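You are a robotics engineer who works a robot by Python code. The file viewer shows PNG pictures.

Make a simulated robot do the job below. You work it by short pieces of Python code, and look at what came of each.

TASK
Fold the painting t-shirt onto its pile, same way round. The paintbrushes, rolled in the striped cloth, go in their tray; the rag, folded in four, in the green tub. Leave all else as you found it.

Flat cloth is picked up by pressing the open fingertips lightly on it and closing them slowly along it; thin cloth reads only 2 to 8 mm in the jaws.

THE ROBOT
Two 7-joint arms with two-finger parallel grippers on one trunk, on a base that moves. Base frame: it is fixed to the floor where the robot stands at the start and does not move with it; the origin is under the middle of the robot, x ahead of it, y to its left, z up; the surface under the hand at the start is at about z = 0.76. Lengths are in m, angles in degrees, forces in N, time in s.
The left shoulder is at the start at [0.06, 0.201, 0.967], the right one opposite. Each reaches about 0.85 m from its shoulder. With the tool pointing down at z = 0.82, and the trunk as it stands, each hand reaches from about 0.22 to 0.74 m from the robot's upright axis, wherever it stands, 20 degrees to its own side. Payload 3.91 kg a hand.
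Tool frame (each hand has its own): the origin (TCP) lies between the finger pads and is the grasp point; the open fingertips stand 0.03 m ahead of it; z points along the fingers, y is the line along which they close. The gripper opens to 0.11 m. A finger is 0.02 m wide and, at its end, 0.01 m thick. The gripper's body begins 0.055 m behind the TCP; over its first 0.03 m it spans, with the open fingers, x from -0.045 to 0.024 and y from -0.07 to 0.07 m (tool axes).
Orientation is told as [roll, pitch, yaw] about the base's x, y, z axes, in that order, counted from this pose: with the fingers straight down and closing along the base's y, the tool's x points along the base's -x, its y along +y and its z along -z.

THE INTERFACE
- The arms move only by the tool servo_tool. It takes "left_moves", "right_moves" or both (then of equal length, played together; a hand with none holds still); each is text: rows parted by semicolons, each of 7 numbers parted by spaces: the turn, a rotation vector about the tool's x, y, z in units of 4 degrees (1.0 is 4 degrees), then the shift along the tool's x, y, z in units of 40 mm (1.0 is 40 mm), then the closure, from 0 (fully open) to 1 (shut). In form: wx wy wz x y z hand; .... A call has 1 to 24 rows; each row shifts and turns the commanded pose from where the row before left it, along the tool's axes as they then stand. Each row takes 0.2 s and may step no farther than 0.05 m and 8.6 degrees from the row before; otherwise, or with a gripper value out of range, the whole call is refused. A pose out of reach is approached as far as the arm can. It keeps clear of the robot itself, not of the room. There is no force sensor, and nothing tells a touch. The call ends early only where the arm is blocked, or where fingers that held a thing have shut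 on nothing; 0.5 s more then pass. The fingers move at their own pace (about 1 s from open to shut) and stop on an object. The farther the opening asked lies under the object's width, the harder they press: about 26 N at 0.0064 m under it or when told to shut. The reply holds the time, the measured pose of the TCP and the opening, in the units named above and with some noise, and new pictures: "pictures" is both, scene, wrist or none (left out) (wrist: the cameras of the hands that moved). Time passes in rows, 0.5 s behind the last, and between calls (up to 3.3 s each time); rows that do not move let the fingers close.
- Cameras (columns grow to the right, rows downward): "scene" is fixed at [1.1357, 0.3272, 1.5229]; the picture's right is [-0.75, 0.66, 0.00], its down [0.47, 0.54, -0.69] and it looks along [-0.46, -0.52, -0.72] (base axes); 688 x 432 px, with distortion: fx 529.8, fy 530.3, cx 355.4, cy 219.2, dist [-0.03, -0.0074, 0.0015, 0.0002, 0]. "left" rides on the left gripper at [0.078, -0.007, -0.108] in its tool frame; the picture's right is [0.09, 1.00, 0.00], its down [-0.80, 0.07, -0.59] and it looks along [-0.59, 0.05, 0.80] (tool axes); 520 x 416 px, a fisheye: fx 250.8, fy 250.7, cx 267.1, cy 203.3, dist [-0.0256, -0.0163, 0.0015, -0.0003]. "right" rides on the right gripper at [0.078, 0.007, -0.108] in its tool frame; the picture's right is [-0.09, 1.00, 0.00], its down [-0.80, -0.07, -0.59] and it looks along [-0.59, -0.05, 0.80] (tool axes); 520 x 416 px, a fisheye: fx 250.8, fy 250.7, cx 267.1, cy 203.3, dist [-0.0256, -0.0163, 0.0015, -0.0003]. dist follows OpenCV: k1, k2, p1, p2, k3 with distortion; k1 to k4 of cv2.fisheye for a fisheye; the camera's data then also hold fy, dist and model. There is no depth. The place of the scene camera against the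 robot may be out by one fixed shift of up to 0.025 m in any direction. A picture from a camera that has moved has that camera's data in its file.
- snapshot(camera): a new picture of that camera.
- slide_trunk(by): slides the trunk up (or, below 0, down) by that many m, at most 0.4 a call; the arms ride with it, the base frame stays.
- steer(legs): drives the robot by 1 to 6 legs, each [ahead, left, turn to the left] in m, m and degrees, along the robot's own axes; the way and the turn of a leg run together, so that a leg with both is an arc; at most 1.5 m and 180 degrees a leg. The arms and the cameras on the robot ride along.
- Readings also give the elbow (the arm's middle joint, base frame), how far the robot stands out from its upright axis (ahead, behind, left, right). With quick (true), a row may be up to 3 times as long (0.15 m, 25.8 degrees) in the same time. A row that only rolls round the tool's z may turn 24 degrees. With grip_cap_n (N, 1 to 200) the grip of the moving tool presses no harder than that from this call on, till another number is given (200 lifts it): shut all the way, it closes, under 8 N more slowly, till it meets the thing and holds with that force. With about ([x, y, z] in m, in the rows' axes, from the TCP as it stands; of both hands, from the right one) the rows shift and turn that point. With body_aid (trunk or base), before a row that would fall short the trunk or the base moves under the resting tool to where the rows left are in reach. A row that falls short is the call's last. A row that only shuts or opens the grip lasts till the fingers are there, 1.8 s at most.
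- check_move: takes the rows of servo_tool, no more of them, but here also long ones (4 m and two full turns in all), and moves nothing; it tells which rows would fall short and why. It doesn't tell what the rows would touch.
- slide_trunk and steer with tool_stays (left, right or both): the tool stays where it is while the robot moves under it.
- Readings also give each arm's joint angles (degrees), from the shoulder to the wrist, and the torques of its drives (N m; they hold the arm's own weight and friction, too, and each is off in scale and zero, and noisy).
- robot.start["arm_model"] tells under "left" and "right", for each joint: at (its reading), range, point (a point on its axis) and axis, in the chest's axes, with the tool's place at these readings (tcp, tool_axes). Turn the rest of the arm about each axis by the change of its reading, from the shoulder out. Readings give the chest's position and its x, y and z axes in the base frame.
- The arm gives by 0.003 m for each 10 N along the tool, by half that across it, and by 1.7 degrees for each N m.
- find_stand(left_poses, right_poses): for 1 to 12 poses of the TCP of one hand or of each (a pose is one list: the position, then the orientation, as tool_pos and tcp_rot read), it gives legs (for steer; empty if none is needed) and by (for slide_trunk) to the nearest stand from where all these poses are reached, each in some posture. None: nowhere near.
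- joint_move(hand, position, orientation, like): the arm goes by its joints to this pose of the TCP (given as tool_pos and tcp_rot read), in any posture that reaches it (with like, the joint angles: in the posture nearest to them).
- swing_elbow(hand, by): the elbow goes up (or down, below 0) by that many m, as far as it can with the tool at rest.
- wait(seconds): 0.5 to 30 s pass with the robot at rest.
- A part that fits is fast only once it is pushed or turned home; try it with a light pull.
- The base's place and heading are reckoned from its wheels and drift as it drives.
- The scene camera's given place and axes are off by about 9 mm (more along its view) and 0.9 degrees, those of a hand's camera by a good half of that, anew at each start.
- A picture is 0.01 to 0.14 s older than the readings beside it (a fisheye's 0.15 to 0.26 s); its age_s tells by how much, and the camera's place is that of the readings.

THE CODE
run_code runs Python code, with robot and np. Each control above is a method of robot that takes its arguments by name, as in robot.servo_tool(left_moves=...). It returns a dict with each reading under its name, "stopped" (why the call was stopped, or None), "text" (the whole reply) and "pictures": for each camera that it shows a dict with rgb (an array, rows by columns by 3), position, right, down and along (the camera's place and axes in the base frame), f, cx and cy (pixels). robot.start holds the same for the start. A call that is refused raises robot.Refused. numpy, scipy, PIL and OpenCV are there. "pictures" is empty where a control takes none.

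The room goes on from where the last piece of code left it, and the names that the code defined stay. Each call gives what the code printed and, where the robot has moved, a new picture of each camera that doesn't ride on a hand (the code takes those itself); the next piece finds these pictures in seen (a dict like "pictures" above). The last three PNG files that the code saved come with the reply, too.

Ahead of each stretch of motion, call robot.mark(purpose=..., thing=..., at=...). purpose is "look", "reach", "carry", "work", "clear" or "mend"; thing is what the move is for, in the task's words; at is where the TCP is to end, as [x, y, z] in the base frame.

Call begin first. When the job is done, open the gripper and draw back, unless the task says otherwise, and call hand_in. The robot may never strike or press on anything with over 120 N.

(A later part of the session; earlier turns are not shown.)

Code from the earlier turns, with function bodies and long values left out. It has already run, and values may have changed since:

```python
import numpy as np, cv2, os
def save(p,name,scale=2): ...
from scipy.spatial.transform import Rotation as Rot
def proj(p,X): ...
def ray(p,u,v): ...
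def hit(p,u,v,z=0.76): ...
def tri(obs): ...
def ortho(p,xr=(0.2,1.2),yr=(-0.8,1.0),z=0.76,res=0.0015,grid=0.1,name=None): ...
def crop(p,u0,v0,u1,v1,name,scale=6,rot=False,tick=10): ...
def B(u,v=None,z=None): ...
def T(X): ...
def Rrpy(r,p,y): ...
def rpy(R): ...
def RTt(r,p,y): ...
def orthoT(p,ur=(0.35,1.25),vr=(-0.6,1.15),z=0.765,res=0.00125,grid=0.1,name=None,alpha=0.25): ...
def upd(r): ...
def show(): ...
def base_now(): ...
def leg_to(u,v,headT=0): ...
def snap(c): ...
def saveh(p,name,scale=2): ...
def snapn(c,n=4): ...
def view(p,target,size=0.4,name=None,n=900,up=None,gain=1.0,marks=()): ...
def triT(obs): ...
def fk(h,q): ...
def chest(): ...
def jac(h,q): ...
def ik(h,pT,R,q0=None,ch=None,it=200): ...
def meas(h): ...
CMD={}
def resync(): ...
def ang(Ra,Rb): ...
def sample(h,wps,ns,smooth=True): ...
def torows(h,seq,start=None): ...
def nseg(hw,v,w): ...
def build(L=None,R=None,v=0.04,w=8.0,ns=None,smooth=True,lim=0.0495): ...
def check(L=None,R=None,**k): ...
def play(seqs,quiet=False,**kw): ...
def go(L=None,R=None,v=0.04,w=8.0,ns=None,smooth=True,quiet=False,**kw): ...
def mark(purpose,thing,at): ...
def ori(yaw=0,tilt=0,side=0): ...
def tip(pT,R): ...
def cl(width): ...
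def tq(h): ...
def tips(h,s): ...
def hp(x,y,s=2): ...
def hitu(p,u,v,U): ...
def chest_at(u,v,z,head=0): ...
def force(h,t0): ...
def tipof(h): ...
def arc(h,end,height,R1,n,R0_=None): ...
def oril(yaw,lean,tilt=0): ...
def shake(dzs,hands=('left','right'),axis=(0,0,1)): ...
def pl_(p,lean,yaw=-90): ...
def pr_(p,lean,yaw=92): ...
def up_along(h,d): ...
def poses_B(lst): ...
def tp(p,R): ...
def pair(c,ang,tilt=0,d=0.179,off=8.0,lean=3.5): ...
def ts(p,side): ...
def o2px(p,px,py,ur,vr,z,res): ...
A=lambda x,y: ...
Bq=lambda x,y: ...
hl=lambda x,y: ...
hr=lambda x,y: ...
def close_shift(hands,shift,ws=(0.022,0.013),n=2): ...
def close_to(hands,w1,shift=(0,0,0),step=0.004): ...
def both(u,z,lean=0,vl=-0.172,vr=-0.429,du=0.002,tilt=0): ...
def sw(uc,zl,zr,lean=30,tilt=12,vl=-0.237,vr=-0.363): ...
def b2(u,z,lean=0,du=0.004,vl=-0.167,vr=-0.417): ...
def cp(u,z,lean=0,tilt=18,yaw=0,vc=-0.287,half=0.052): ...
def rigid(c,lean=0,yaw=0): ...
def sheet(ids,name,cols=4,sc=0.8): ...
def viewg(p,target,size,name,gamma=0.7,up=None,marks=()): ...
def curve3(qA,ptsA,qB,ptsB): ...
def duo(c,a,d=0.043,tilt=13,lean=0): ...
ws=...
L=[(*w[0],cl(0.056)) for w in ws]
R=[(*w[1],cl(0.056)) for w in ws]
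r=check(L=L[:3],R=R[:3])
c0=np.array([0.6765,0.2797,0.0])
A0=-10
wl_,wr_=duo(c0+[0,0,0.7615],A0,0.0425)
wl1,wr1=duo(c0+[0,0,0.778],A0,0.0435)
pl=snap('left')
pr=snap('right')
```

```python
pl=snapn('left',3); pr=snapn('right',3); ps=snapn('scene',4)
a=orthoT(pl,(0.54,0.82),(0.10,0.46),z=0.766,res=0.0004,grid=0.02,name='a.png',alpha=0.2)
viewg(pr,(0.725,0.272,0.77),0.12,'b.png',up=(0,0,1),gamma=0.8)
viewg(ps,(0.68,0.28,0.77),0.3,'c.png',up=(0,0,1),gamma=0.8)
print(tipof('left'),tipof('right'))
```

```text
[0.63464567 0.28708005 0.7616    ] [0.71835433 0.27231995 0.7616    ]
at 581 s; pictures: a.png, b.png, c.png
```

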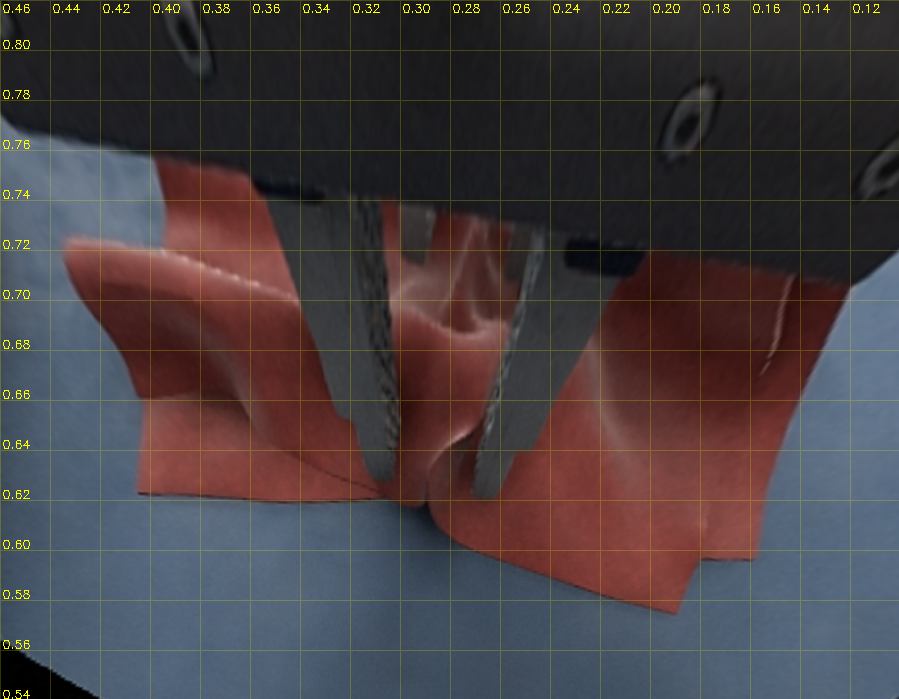

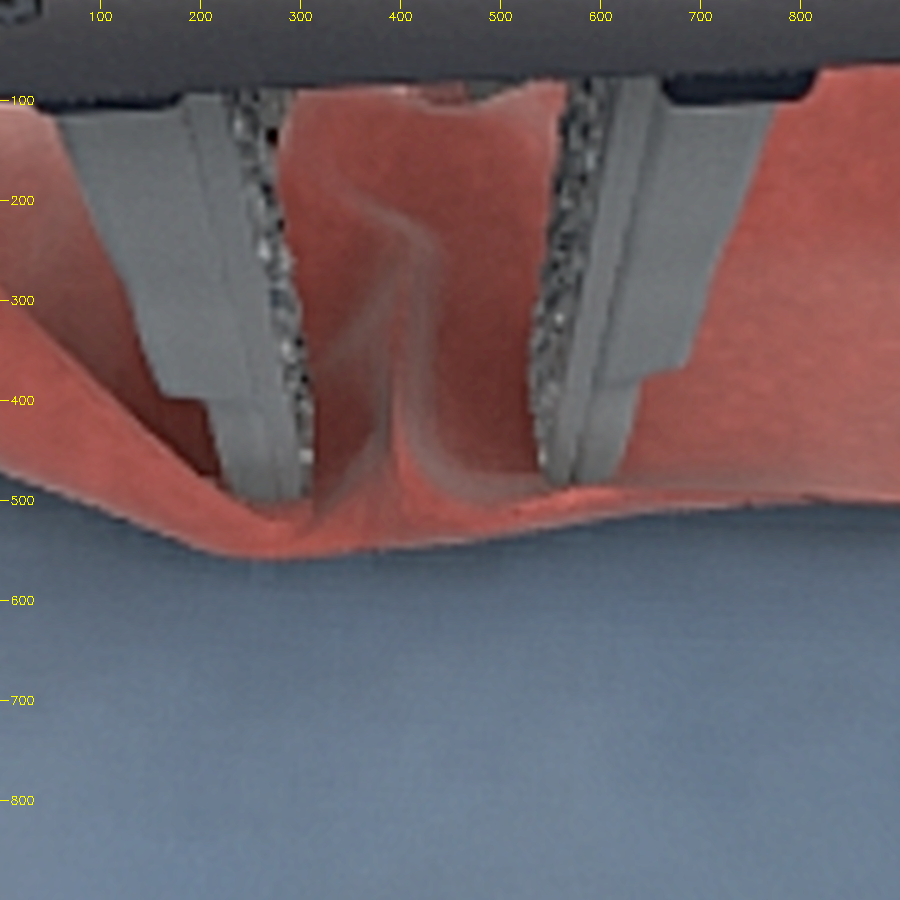

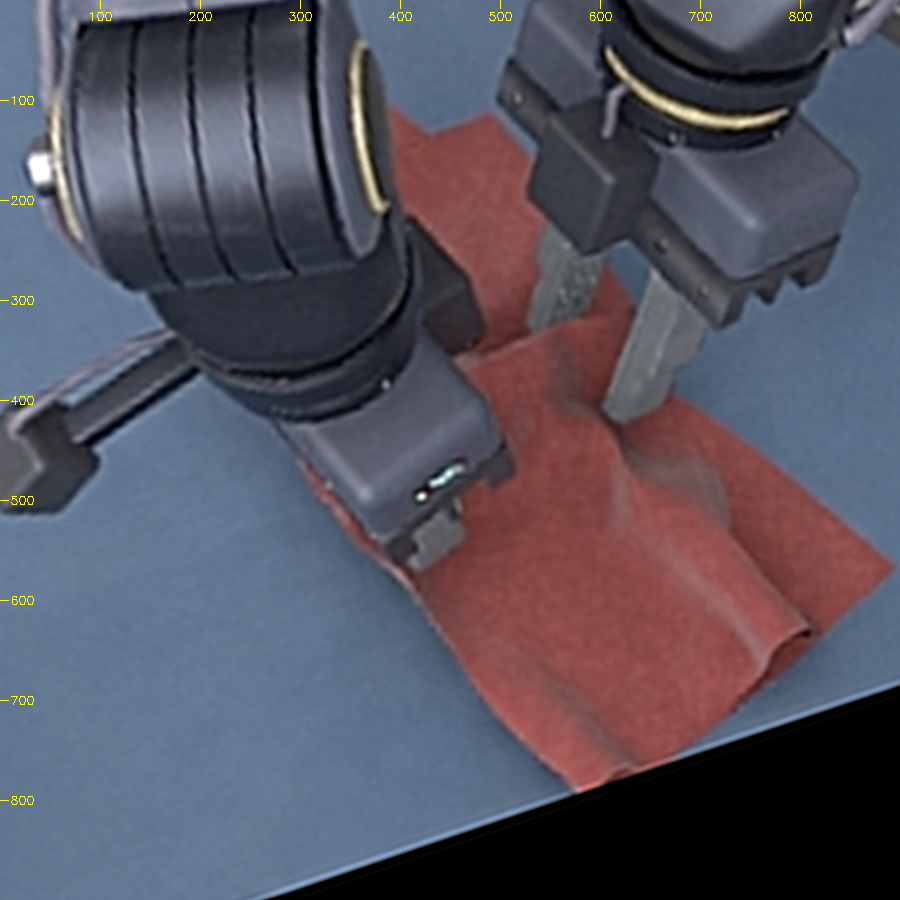

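```python
pl=snapn('left',8)
viewg(pl,(0.628,0.288,0.768),0.08,'a.png',up=(0,0,1),gamma=0.55)
viewg(pl,(0.66,0.21,0.768),0.18,'b.png',up=(0,0,1),gamma=0.7)
print(meas('left')[0],meas('right')[0],CMD['left'][0],CMD['right'][0])
```

```text
[0.62827329 0.28626686 0.7936    ] [0.72566732 0.27233258 0.7933    ] [0.62799966 0.28825192 0.7908311 ] [0.72500034 0.27114808 0.7908311 ]
at 581 s; pictures: a.png, b.png
```

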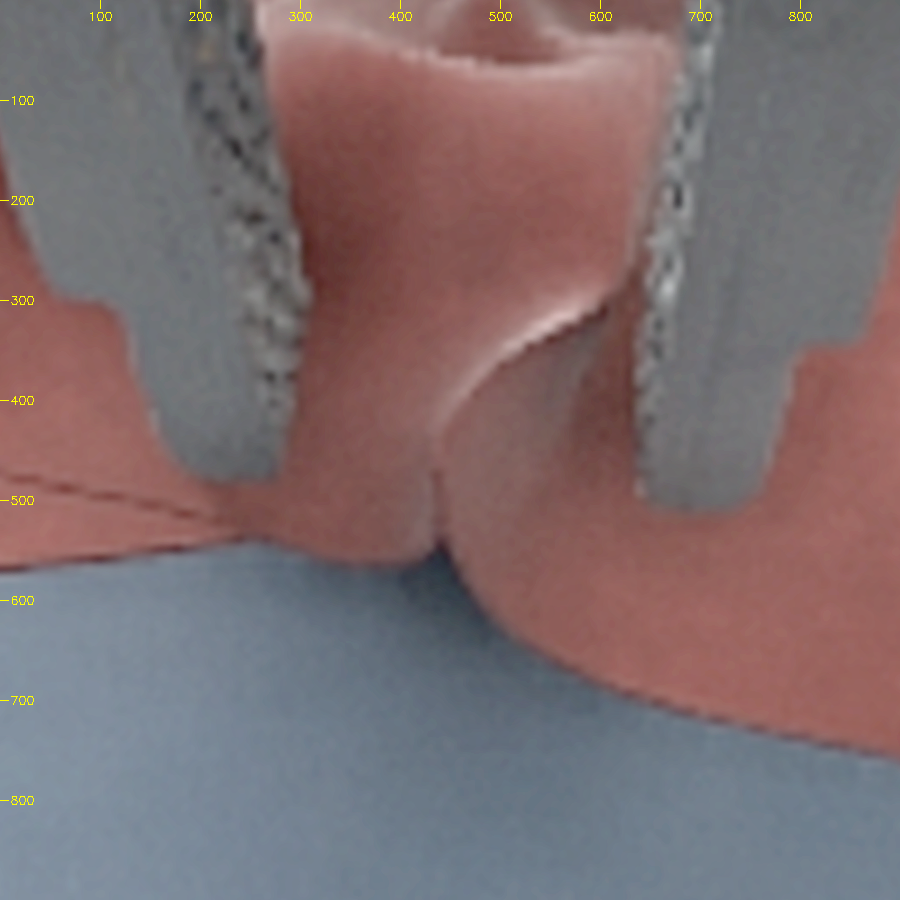

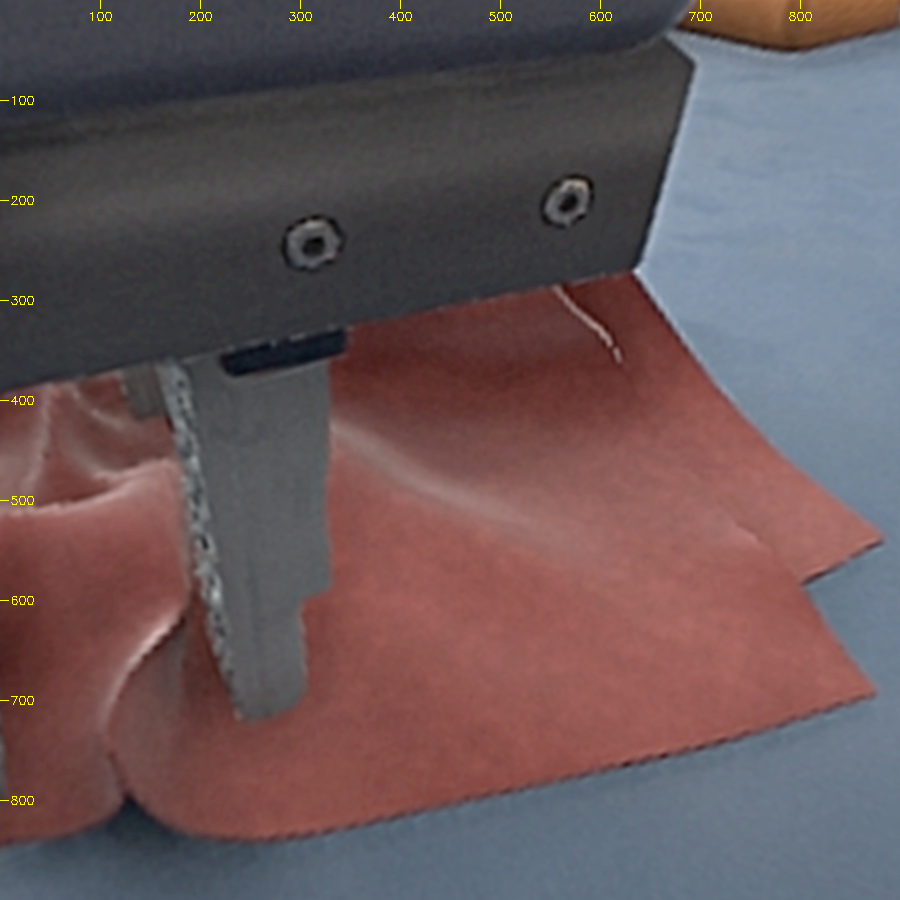

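```python
pL,pR=CMD['left'][0].copy(),CMD['right'][0].copy()
dL=np.array([0.0,-0.016,0.0005]); dR=np.array([0.006,-0.005,0.0005])
mark('mend','rag',pL+dL)
go(L=[(pL+dL,None,cl(0.06))],R=[(pR+dR,None,cl(0.06))],ns=[7],smooth=False)
go(L=[(pL+dL+[0,0.01,0.05],None,cl(0.05))],R=[(pR+dR+[0.005,0.005,0.05],None,cl(0.05))],ns=[3])
pl=snapn('left',3); pr=snapn('right',3)
a=orthoT(pl,(0.54,0.82),(0.10,0.46),z=0.765,res=0.0004,grid=0.02,name='a.png',alpha=0.2)
b=orthoT(pr,(0.54,0.82),(0.10,0.46),z=0.765,res=0.0004,grid=0.02,name='b.png',alpha=0.2)
saveh(pl,'l.png')
```

```text
rows 7 err mm/deg {'left': (array([0.5, 0.4, 2.4]), np.float64(0.3)), 'right': (array([-1.1,  2.9,  2. ]), np.float64(0.2))}
left T [0.6285 0.2726 0.7937] rpyT [  0.2 -13.1  -9.9] w 0.0595 q [-38.6, 74.6, -23.2, 104.4, 37.1, 0.6, -17.1] elbT [0.51 0.29 1.3 ]
right T [0.7299 0.2691 0.7933] rpyT [-1.000e-01 -1.290e+01  1.702e+02] w 0.0595 q [-0.8, 90.7, 34.3, 53.3, -55.3, 68.9, -126.3] elbT [0.59 0.05 1.14]
base T [0.188 0.248] head 0.4 chest z 1.1432 clock 582.5 stopped None
rows 3 err mm/deg {'left': (array([-0.3, -1.4, -0.3]), np.float64(0.3)), 'right': (array([-0.3,  1. ,  0.7]), np.float64(0.2))}
left T [0.6277 0.2809 0.841 ] rpyT [  0.  -13.3  -9.9] w 0.0499 q [-42.3, 67.1, -26.7, 109.2, 36.2, 4.5, -16.8] elbT [0.48 0.3  1.34]
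right T [0.7357 0.2722 0.842 ] rpyT [  0.  -13.1 170.2] w 0.0501 q [-2.2, 85.7, 35.6, 54.9, -53.0, 72.8, -125.7] elbT [0.59 0.05 1.17]
base T [0.188 0.248] head 0.4 chest z 1.1433 clock 584.1 stopped None
at 584 s; pictures: scene, a.png, b.png, l.png
```

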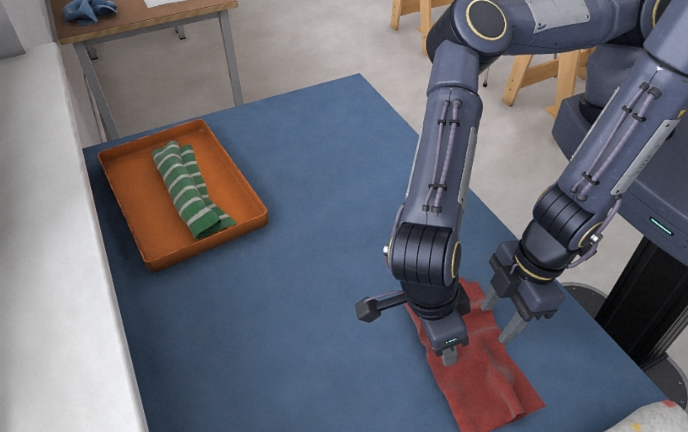

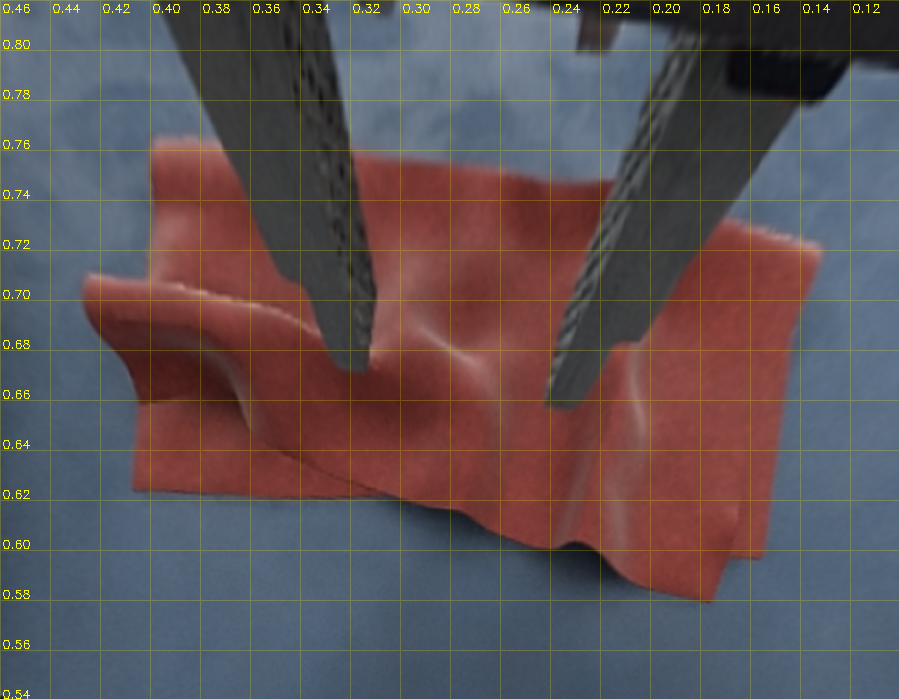

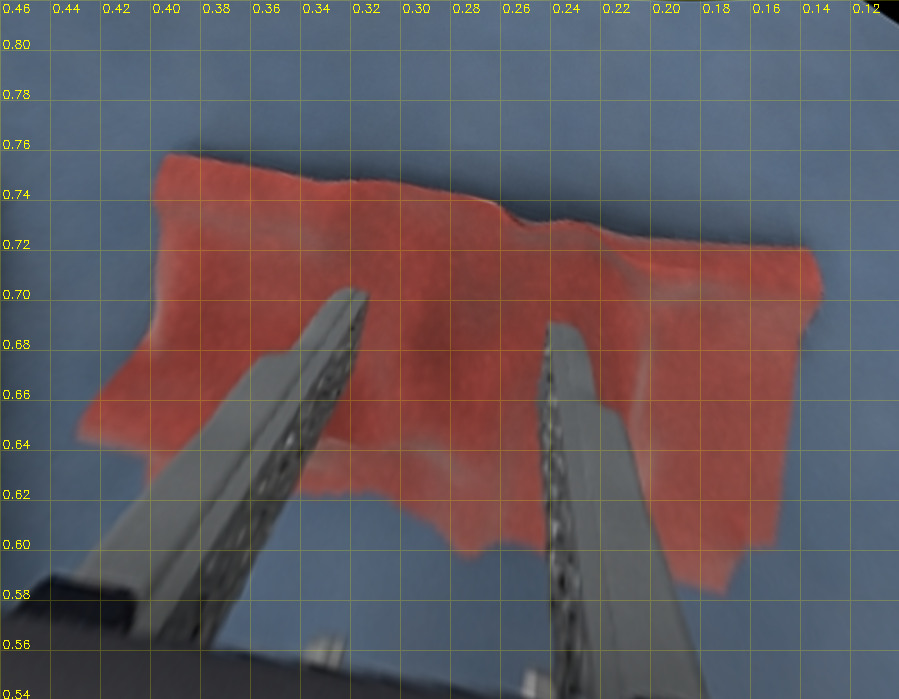

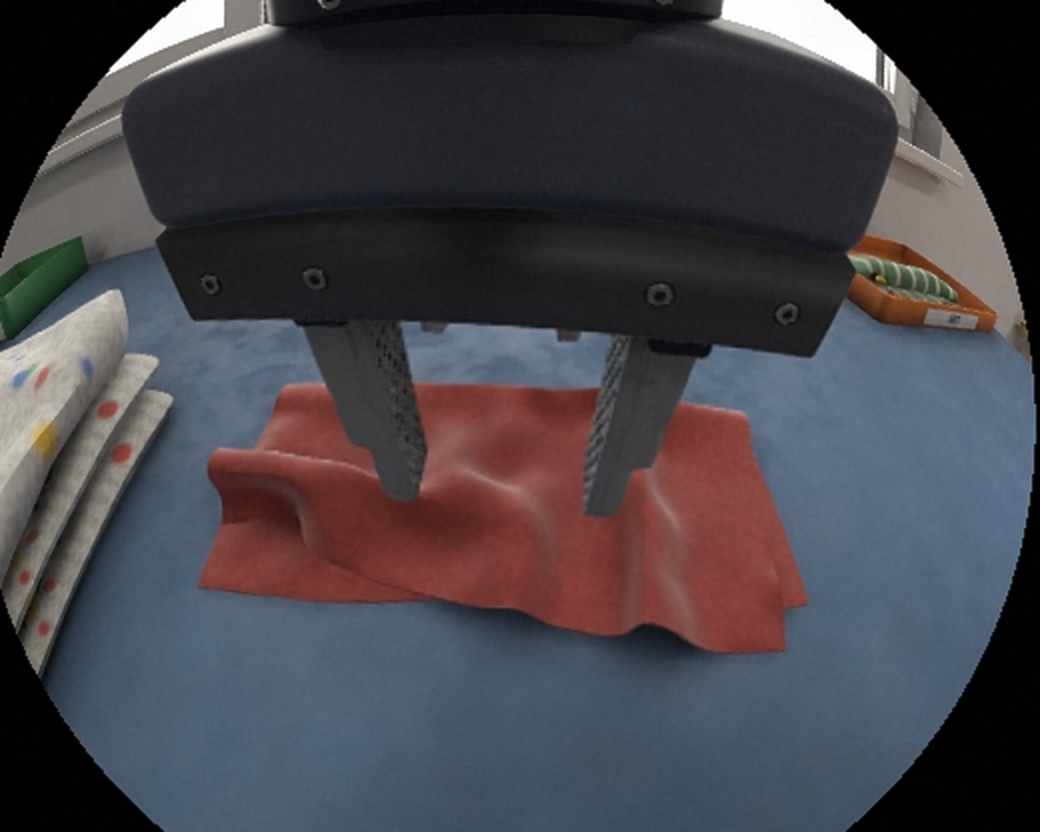

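```python
RI=ori(-5,-6); RJ=ori(165,8)
L=[(*tp((0.640,0.36,0.815),ori(-7,3)),cl(0.02)),(*tp((0.651,0.392,0.80),RI),1.0),(*tp((0.655,0.392,0.774),RI),1.0),(*tp((0.6625,0.392,0.7620),RI),1.0)]
R=[(*tp((0.70,0.205,0.815),ori(168,11)),cl(0.02)),(*tp((0.615,0.19,0.80),RJ),1.0),(*tp((0.604,0.19,0.774),RJ),1.0),(*tp((0.604,0.19,0.7624),RJ),1.0)]
r=check(L=L,R=R); print(r['text'][:300])
if 'every row' in r['text']:
    mark('mend','rag',L[-1][0])
    go(L=L,R=R,ns=[3,3,2,3])
    pl=snapn('left',2); pr=snapn('right',2); saveh(pl,'l.png'); viewg(pr,(0.66,0.30,0.77),0.3,'b.png',up=(0,0,1),gamma=0.8); ps=snapn('scene',4); viewg(ps,(0.66,0.37,0.775),0.2,'c.png',up=(0,0,1),gamma=0.8)
```

```text
rows [2, 3, 1, 1] | every row is in reach
every row is in reach
rows 11 err mm/deg {'left': (array([-0.7, -1.9,  1.3]), np.float64(0.1)), 'right': (array([0.1, 0.3, 1.3]), np.float64(0.3))}
left T [0.6649 0.3898 0.7931] rpyT [ 0.1  5.9 -5. ] w 0.0 q [-27.2, 76.0, -37.3, 90.1, 32.6, 33.6, -20.9] elbT [0.54 0.34 1.27]
right T [0.6082 0.1893 0.7934] rpyT [  0.   -8.  165.3] w 0.0 q [8.7, 73.6, 25.4, 97.4, -68.7, 45.9, -98.6] elbT [ 0.57 -0.03  1.22]
base T [0.188 0.248] head 0.4 chest z 1.1443 clock 586.6 stopped None
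at 587 s; pictures: scene, l.png, b.png, c.png
```

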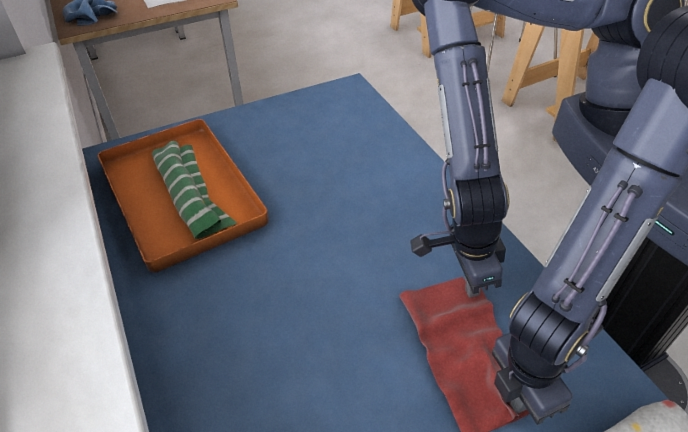

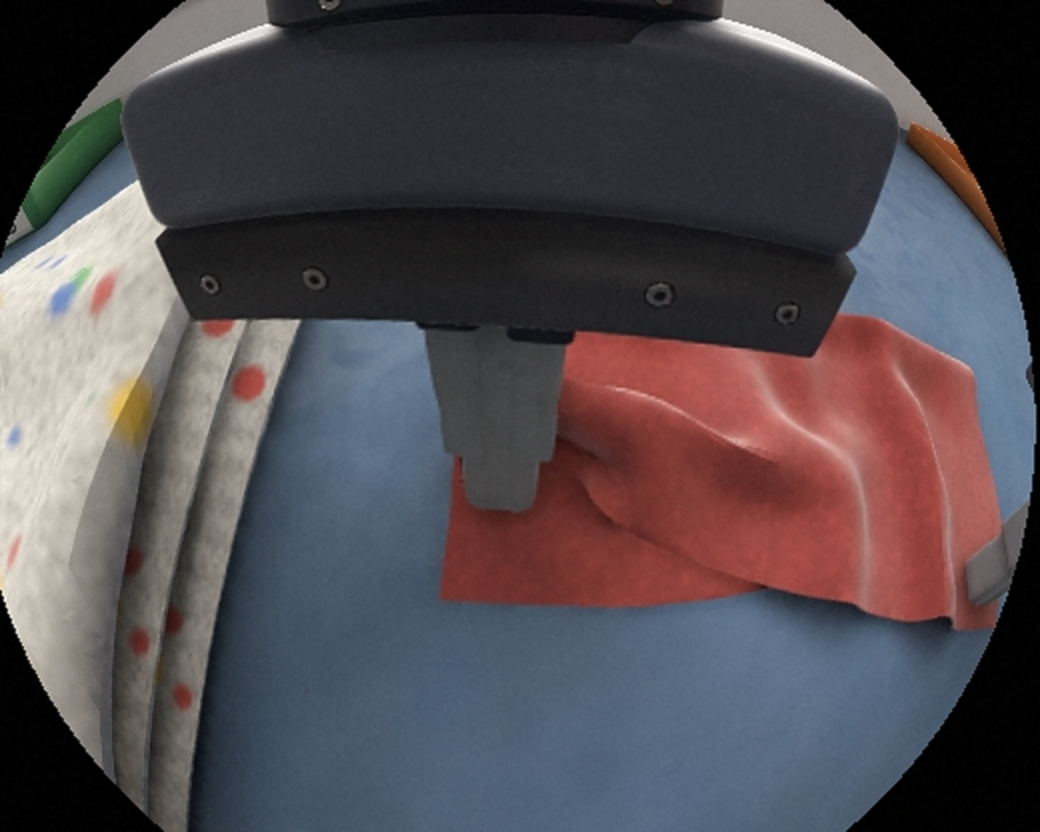

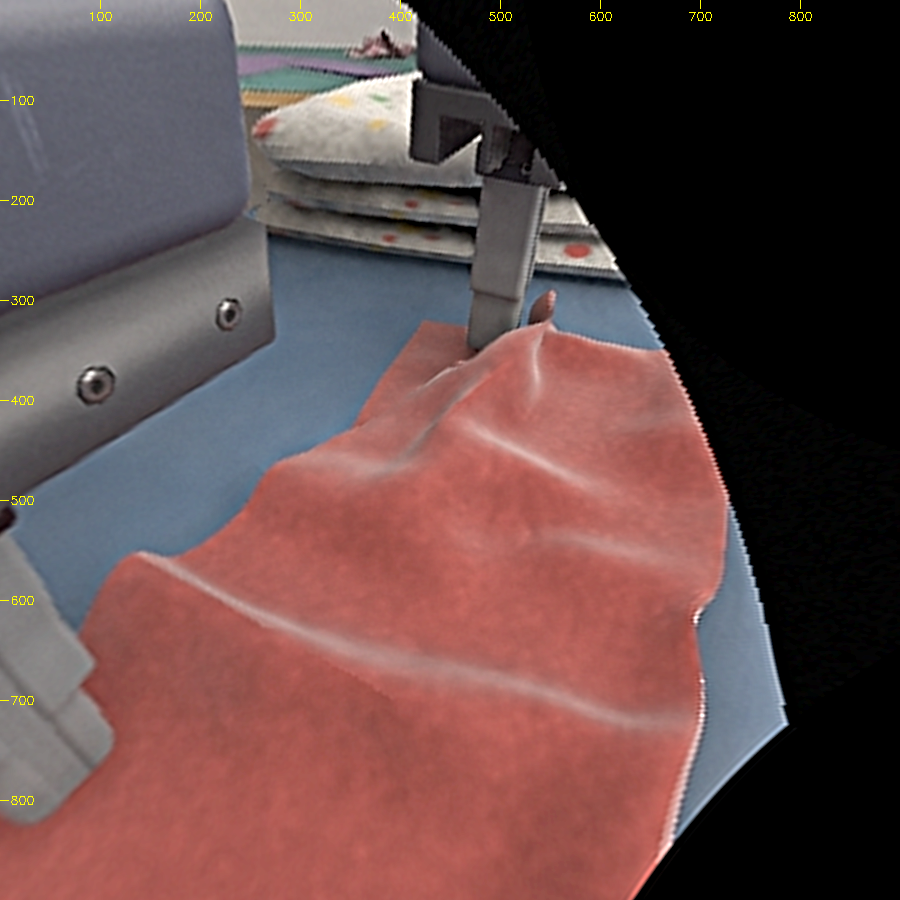

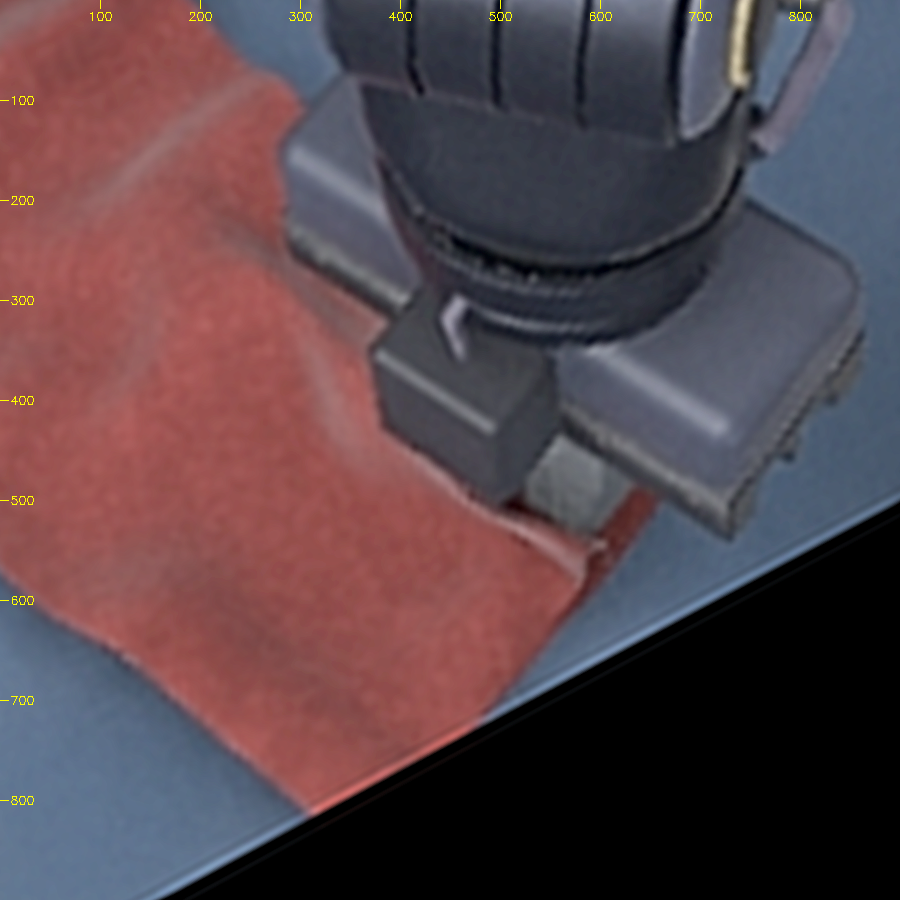

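```python
pL,pR=CMD['left'][0].copy(),CMD['right'][0].copy()
dL=np.array([-0.036,0.003,0.0]); dR=np.array([0.007,-0.02,0.0])
mark('mend','rag',pL+dL)
go(L=[(pL+dL,None,1.0)],R=[(pR+dR,None,1.0)],ns=[6],smooth=False)
pl=snapn('left',2); pr=snapn('right',2); saveh(pl,'l.png'); saveh(pr,'r.png'); ps=snapn('scene',4); viewg(ps,(0.66,0.30,0.775),0.32,'c.png',up=(0,0,1),gamma=0.8)
```

```text
rows 6 err mm/deg {'left': (array([ 2.7, -1.8,  1.4]), np.float64(0.7)), 'right': (array([0.2, 1.1, 1.5]), np.float64(0.3))}
left T [0.6323 0.3929 0.7932] rpyT [ 0.1  5.3 -4.9] w 0.0 q [-27.4, 73.2, -34.9, 98.1, 33.4, 27.0, -23.2] elbT [0.54 0.34 1.29]
right T [0.6152 0.17   0.7936] rpyT [-1.000e-01 -8.100e+00  1.653e+02] w 0.0 q [11.2, 72.4, 25.2, 97.3, -68.2, 45.9, -101.8] elbT [ 0.57 -0.05  1.22]
base T [0.188 0.248] head 0.4 chest z 1.1441 clock 588.4 stopped None
at 588 s; pictures: scene, l.png, r.png, c.png
```

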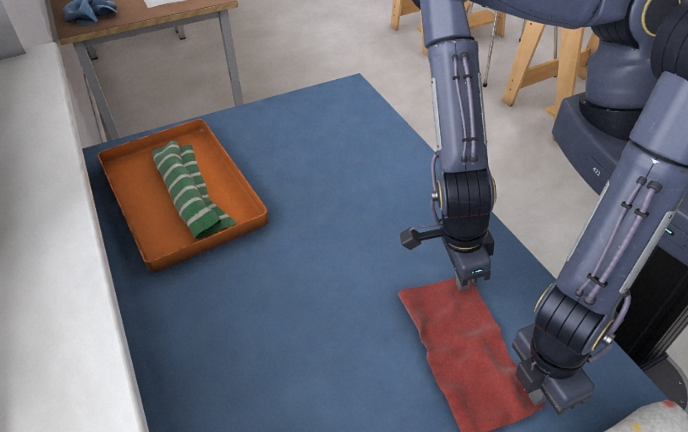

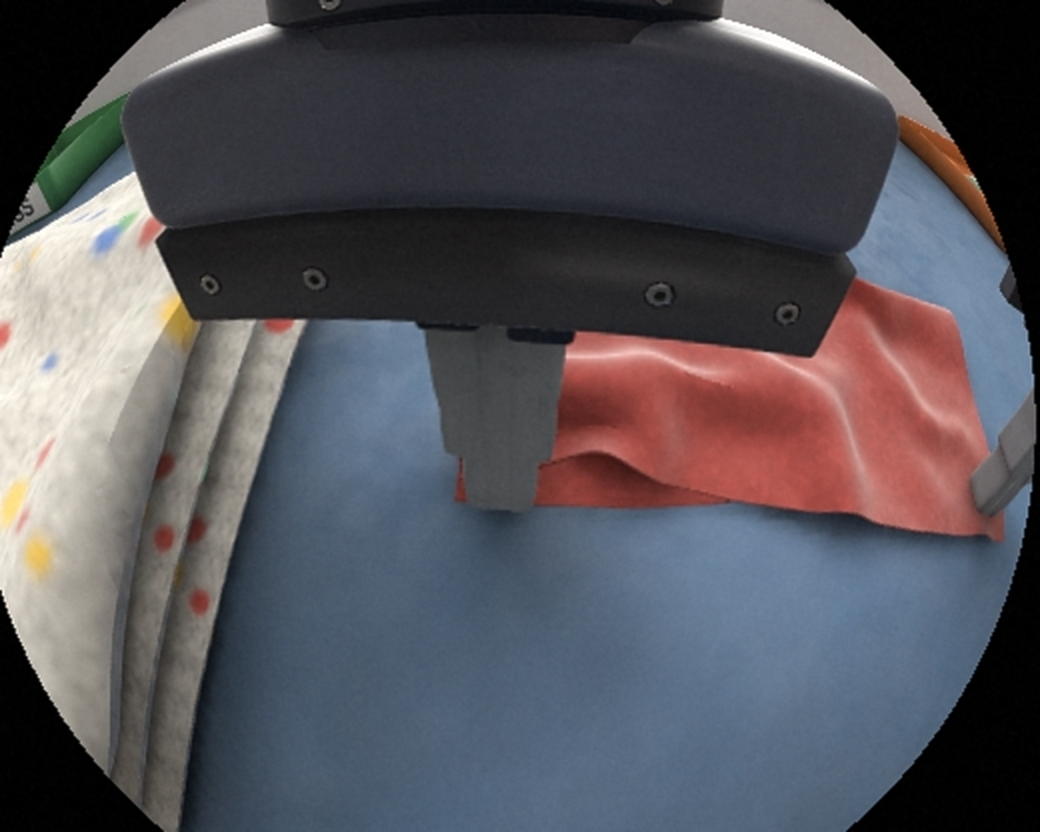

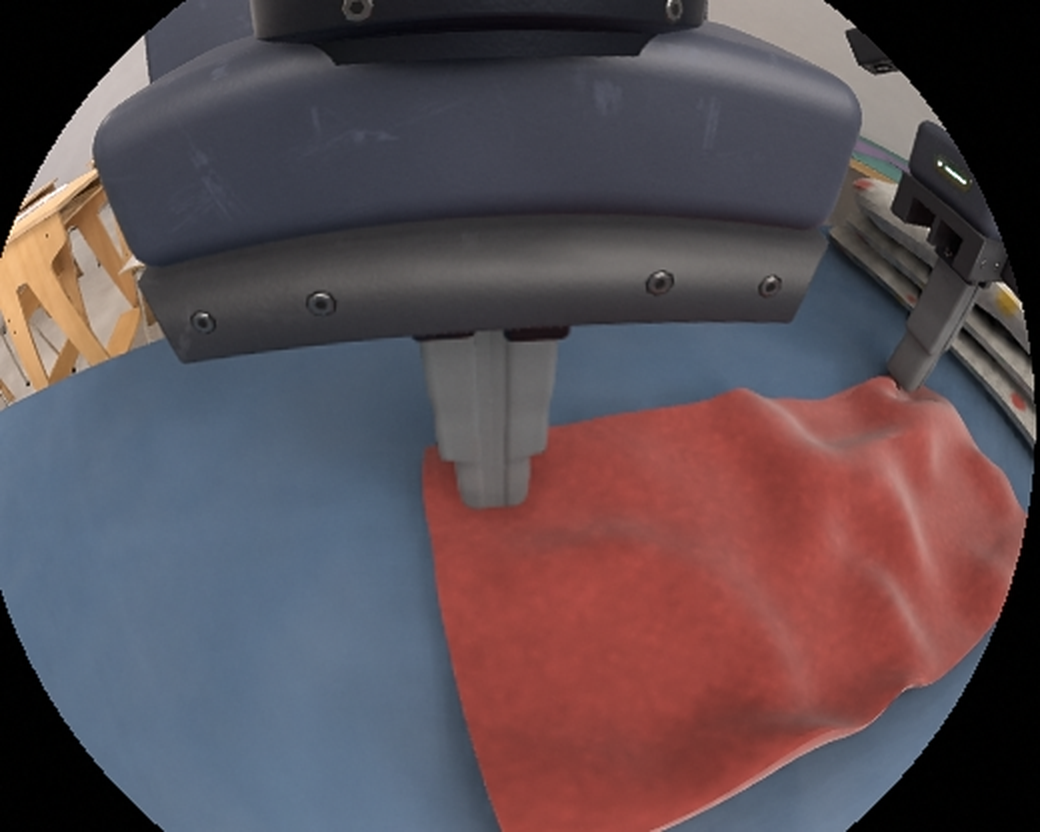

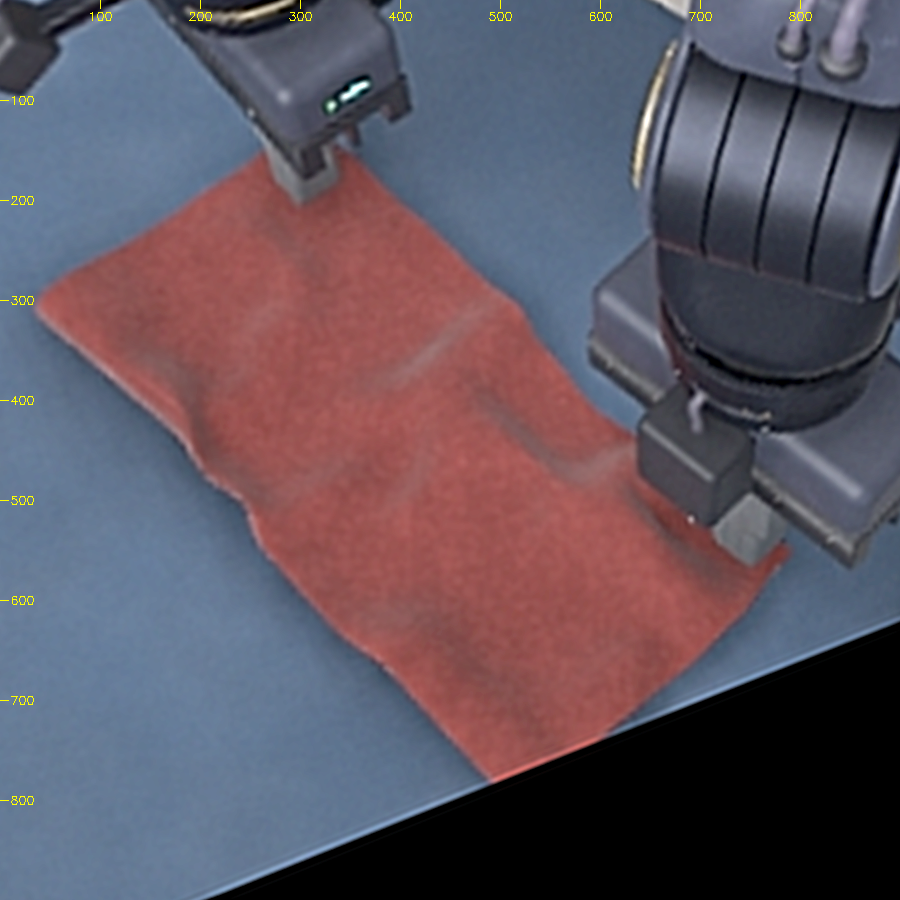

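```python
def duo2(c,a,d=0.0445,tilt=6,roll=0):
    """as duo; roll>0: fingers point towards the pair's left (+v at a=0), i.e. the -v finger... see print"""
    e=np.array([np.cos(np.radians(a)),np.sin(np.radians(a)),0]); c=np.array(c,float)
    M=Rot.from_rotvec(np.radians(roll)*B(e)).as_matrix()
    return tp(c-d*e,M@ori(a,tilt)),tp(c+d*e,M@ori(a+180,tilt))
(pl_0,Rl_0),(pr_0,Rr_0)=duo2((0.655,0.16,0.76),-10,roll=2.3)
y=T(Rl_0[:,1]); print('tool y',y.round(3),'z of -v finger',(-np.sign(y[1])*0.023*y[2]).round(4), T(Rl_0[:,2]).round(3))
pL,pR=CMD['left'][0].copy(),CMD['right'][0].copy()
hv=duo2((0.657,0.163,0.80),-10,0.047,6,2.3); dn=duo2((0.657,0.163,0.76),-10,0.0445,6,2.3)
L=[(pL+[-0.006,0.003,0],None,1.0),(pL+[-0.008,0.003,0.035],None,cl(0.015)),(*tp((0.605,0.29,0.815),ori(-8,4)),cl(0.046)),(*hv[0],cl(0.046))]
R=[(pR+[0,0,0.008],None,1.0),(pR+[0.025,-0.005,0.04],None,cl(0.015)),(*tp((0.70,0.15,0.81),ori(168,7)),cl(0.046)),(*hv[1],cl(0.046))]
r=check(L=L+[(*dn[0],None)],R=R+[(*dn[1],None)]); print(r['text'][:400])
if 'every row' in r['text']:
    mark('reach','rag',dn[0][0])
    go(L=L,R=R,ns=[2,2,3,4])
    pl=snapn('left',3); pr=snapn('right',3)
    a=orthoT(pl,(0.54,0.82),(0.08,0.44),z=0.764,res=0.0004,grid=0.02,name='a.png',alpha=0.2)
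    b=orthoT(pr,(0.54,0.82),(0.08,0.44),z=0.764,res=0.0004,grid=0.02,name='b.png',alpha=0.2)
    ps=snapn('scene',3); c=orthoT(ps,(0.54,0.82),(0.08,0.44),z=0.764,res=0.0004,grid=0.02,name='c.png',alpha=0.2)
```

```text
tool y [0.174 0.984 0.04 ] z of -v finger -0.0009 [ 0.11   0.021 -0.994]
rows [1, 2, 3, 4, 2] | every row is in reach
every row is in reach
rows 11 err mm/deg {'left': (array([ 1.2, -0.9,  0.1]), np.float64(0.2)), 'right': (array([-0.1, -0.2,  0.6]), np.float64(0.2))}
left T [0.6086 0.1697 0.8299] rpyT [  2.3  -6.2 -10.1] w 0.0458 q [-62.0, 81.4, -36.1, 92.8, 40.0, 27.7, 1.5] elbT [0.41 0.19 1.29]
right T [0.7061 0.1529 0.8304] rpyT [ -2.3  -6.2 170.3] w 0.0464 q [14.1, 72.5, 32.1, 81.7, -61.9, 56.5, -122.3] elbT [ 0.57 -0.06  1.21]
base T [0.188 0.248] head 0.4 chest z 1.1442 clock 591.7 stopped None
at 592 s; pictures: scene, a.png, b.png, c.png
```

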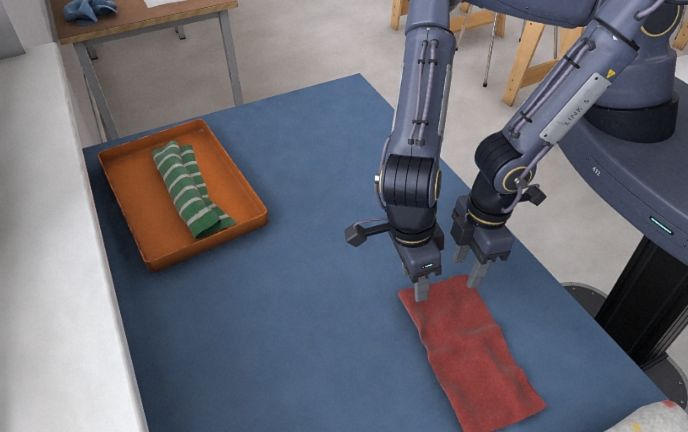

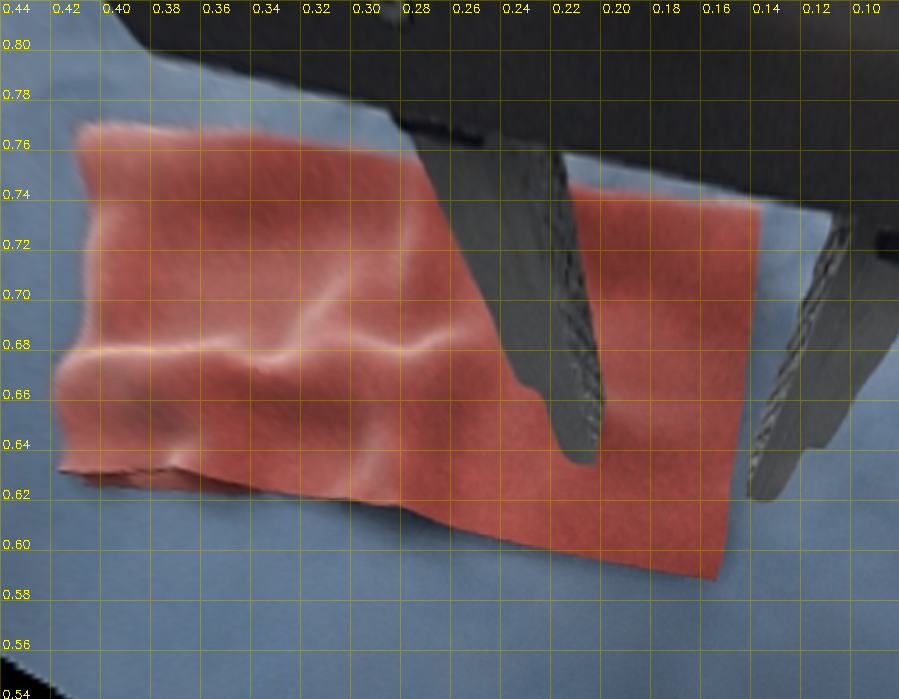

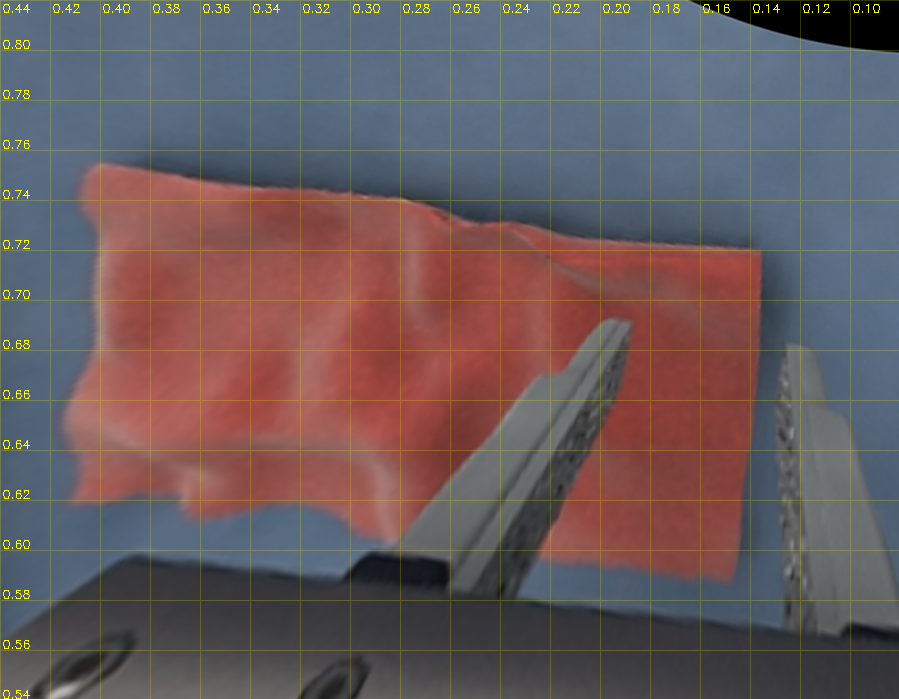

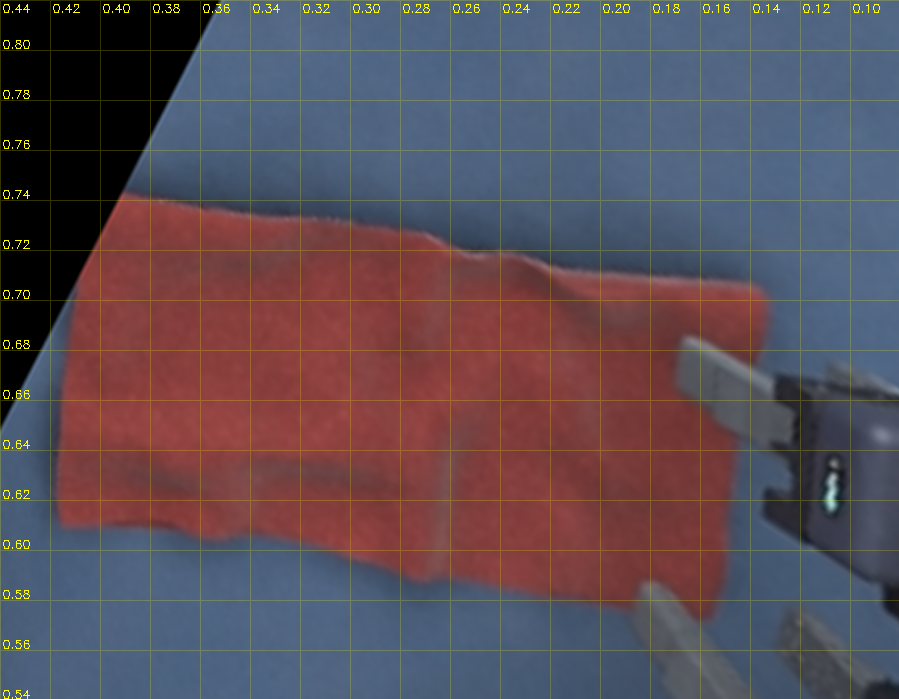

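```python
A0=-7; nV=np.array([np.sin(np.radians(7)),np.cos(np.radians(7)),0])
c1=np.array([0.657,0.1435,0])+0.018*nV
w1=duo2(c1+[0,0,0.776],A0,0.045,6,2.3); w2=duo2(c1+[0,0,0.7611],A0,0.0445,6,2.3)
go(L=[(*w1[0],cl(0.046)),(*w2[0],cl(0.046))],R=[(*w1[1],cl(0.046)),(*w2[1],cl(0.046))],ns=[2,3])
close_to(['left','right'],0.023,0.011*nV)
pl=snapn('left',2); pr=snapn('right',2); viewg(pl,(0.615,0.175,0.77),0.1,'a.png',up=(0,0,1),gamma=0.7); viewg(pr,(0.705,0.165,0.77),0.1,'b.png',up=(0,0,1),gamma=0.7)
```

```text
rows 5 err mm/deg {'left': (array([ 1.2, -1.5,  1.2]), np.float64(0.3)), 'right': (array([0.2, 0.4, 2.1]), np.float64(0.2))}
left T [0.613  0.1645 0.7921] rpyT [ 2.5 -6.1 -7.5] w 0.0461 q [-60.1, 87.3, -35.1, 88.1, 41.3, 26.4, 4.6] elbT [0.42 0.18 1.26]
right T [0.7065 0.1547 0.793 ] rpyT [ -2.4  -6.  173.4] w 0.0462 q [14.0, 77.3, 30.1, 78.7, -64.1, 54.0, -125.2] elbT [ 0.57 -0.05  1.19]
base T [0.188 0.248] head 0.4 chest z 1.1444 clock 592.9 stopped None
widths 0.0211 0.0214
at 594 s; pictures: scene, a.png, b.png
```

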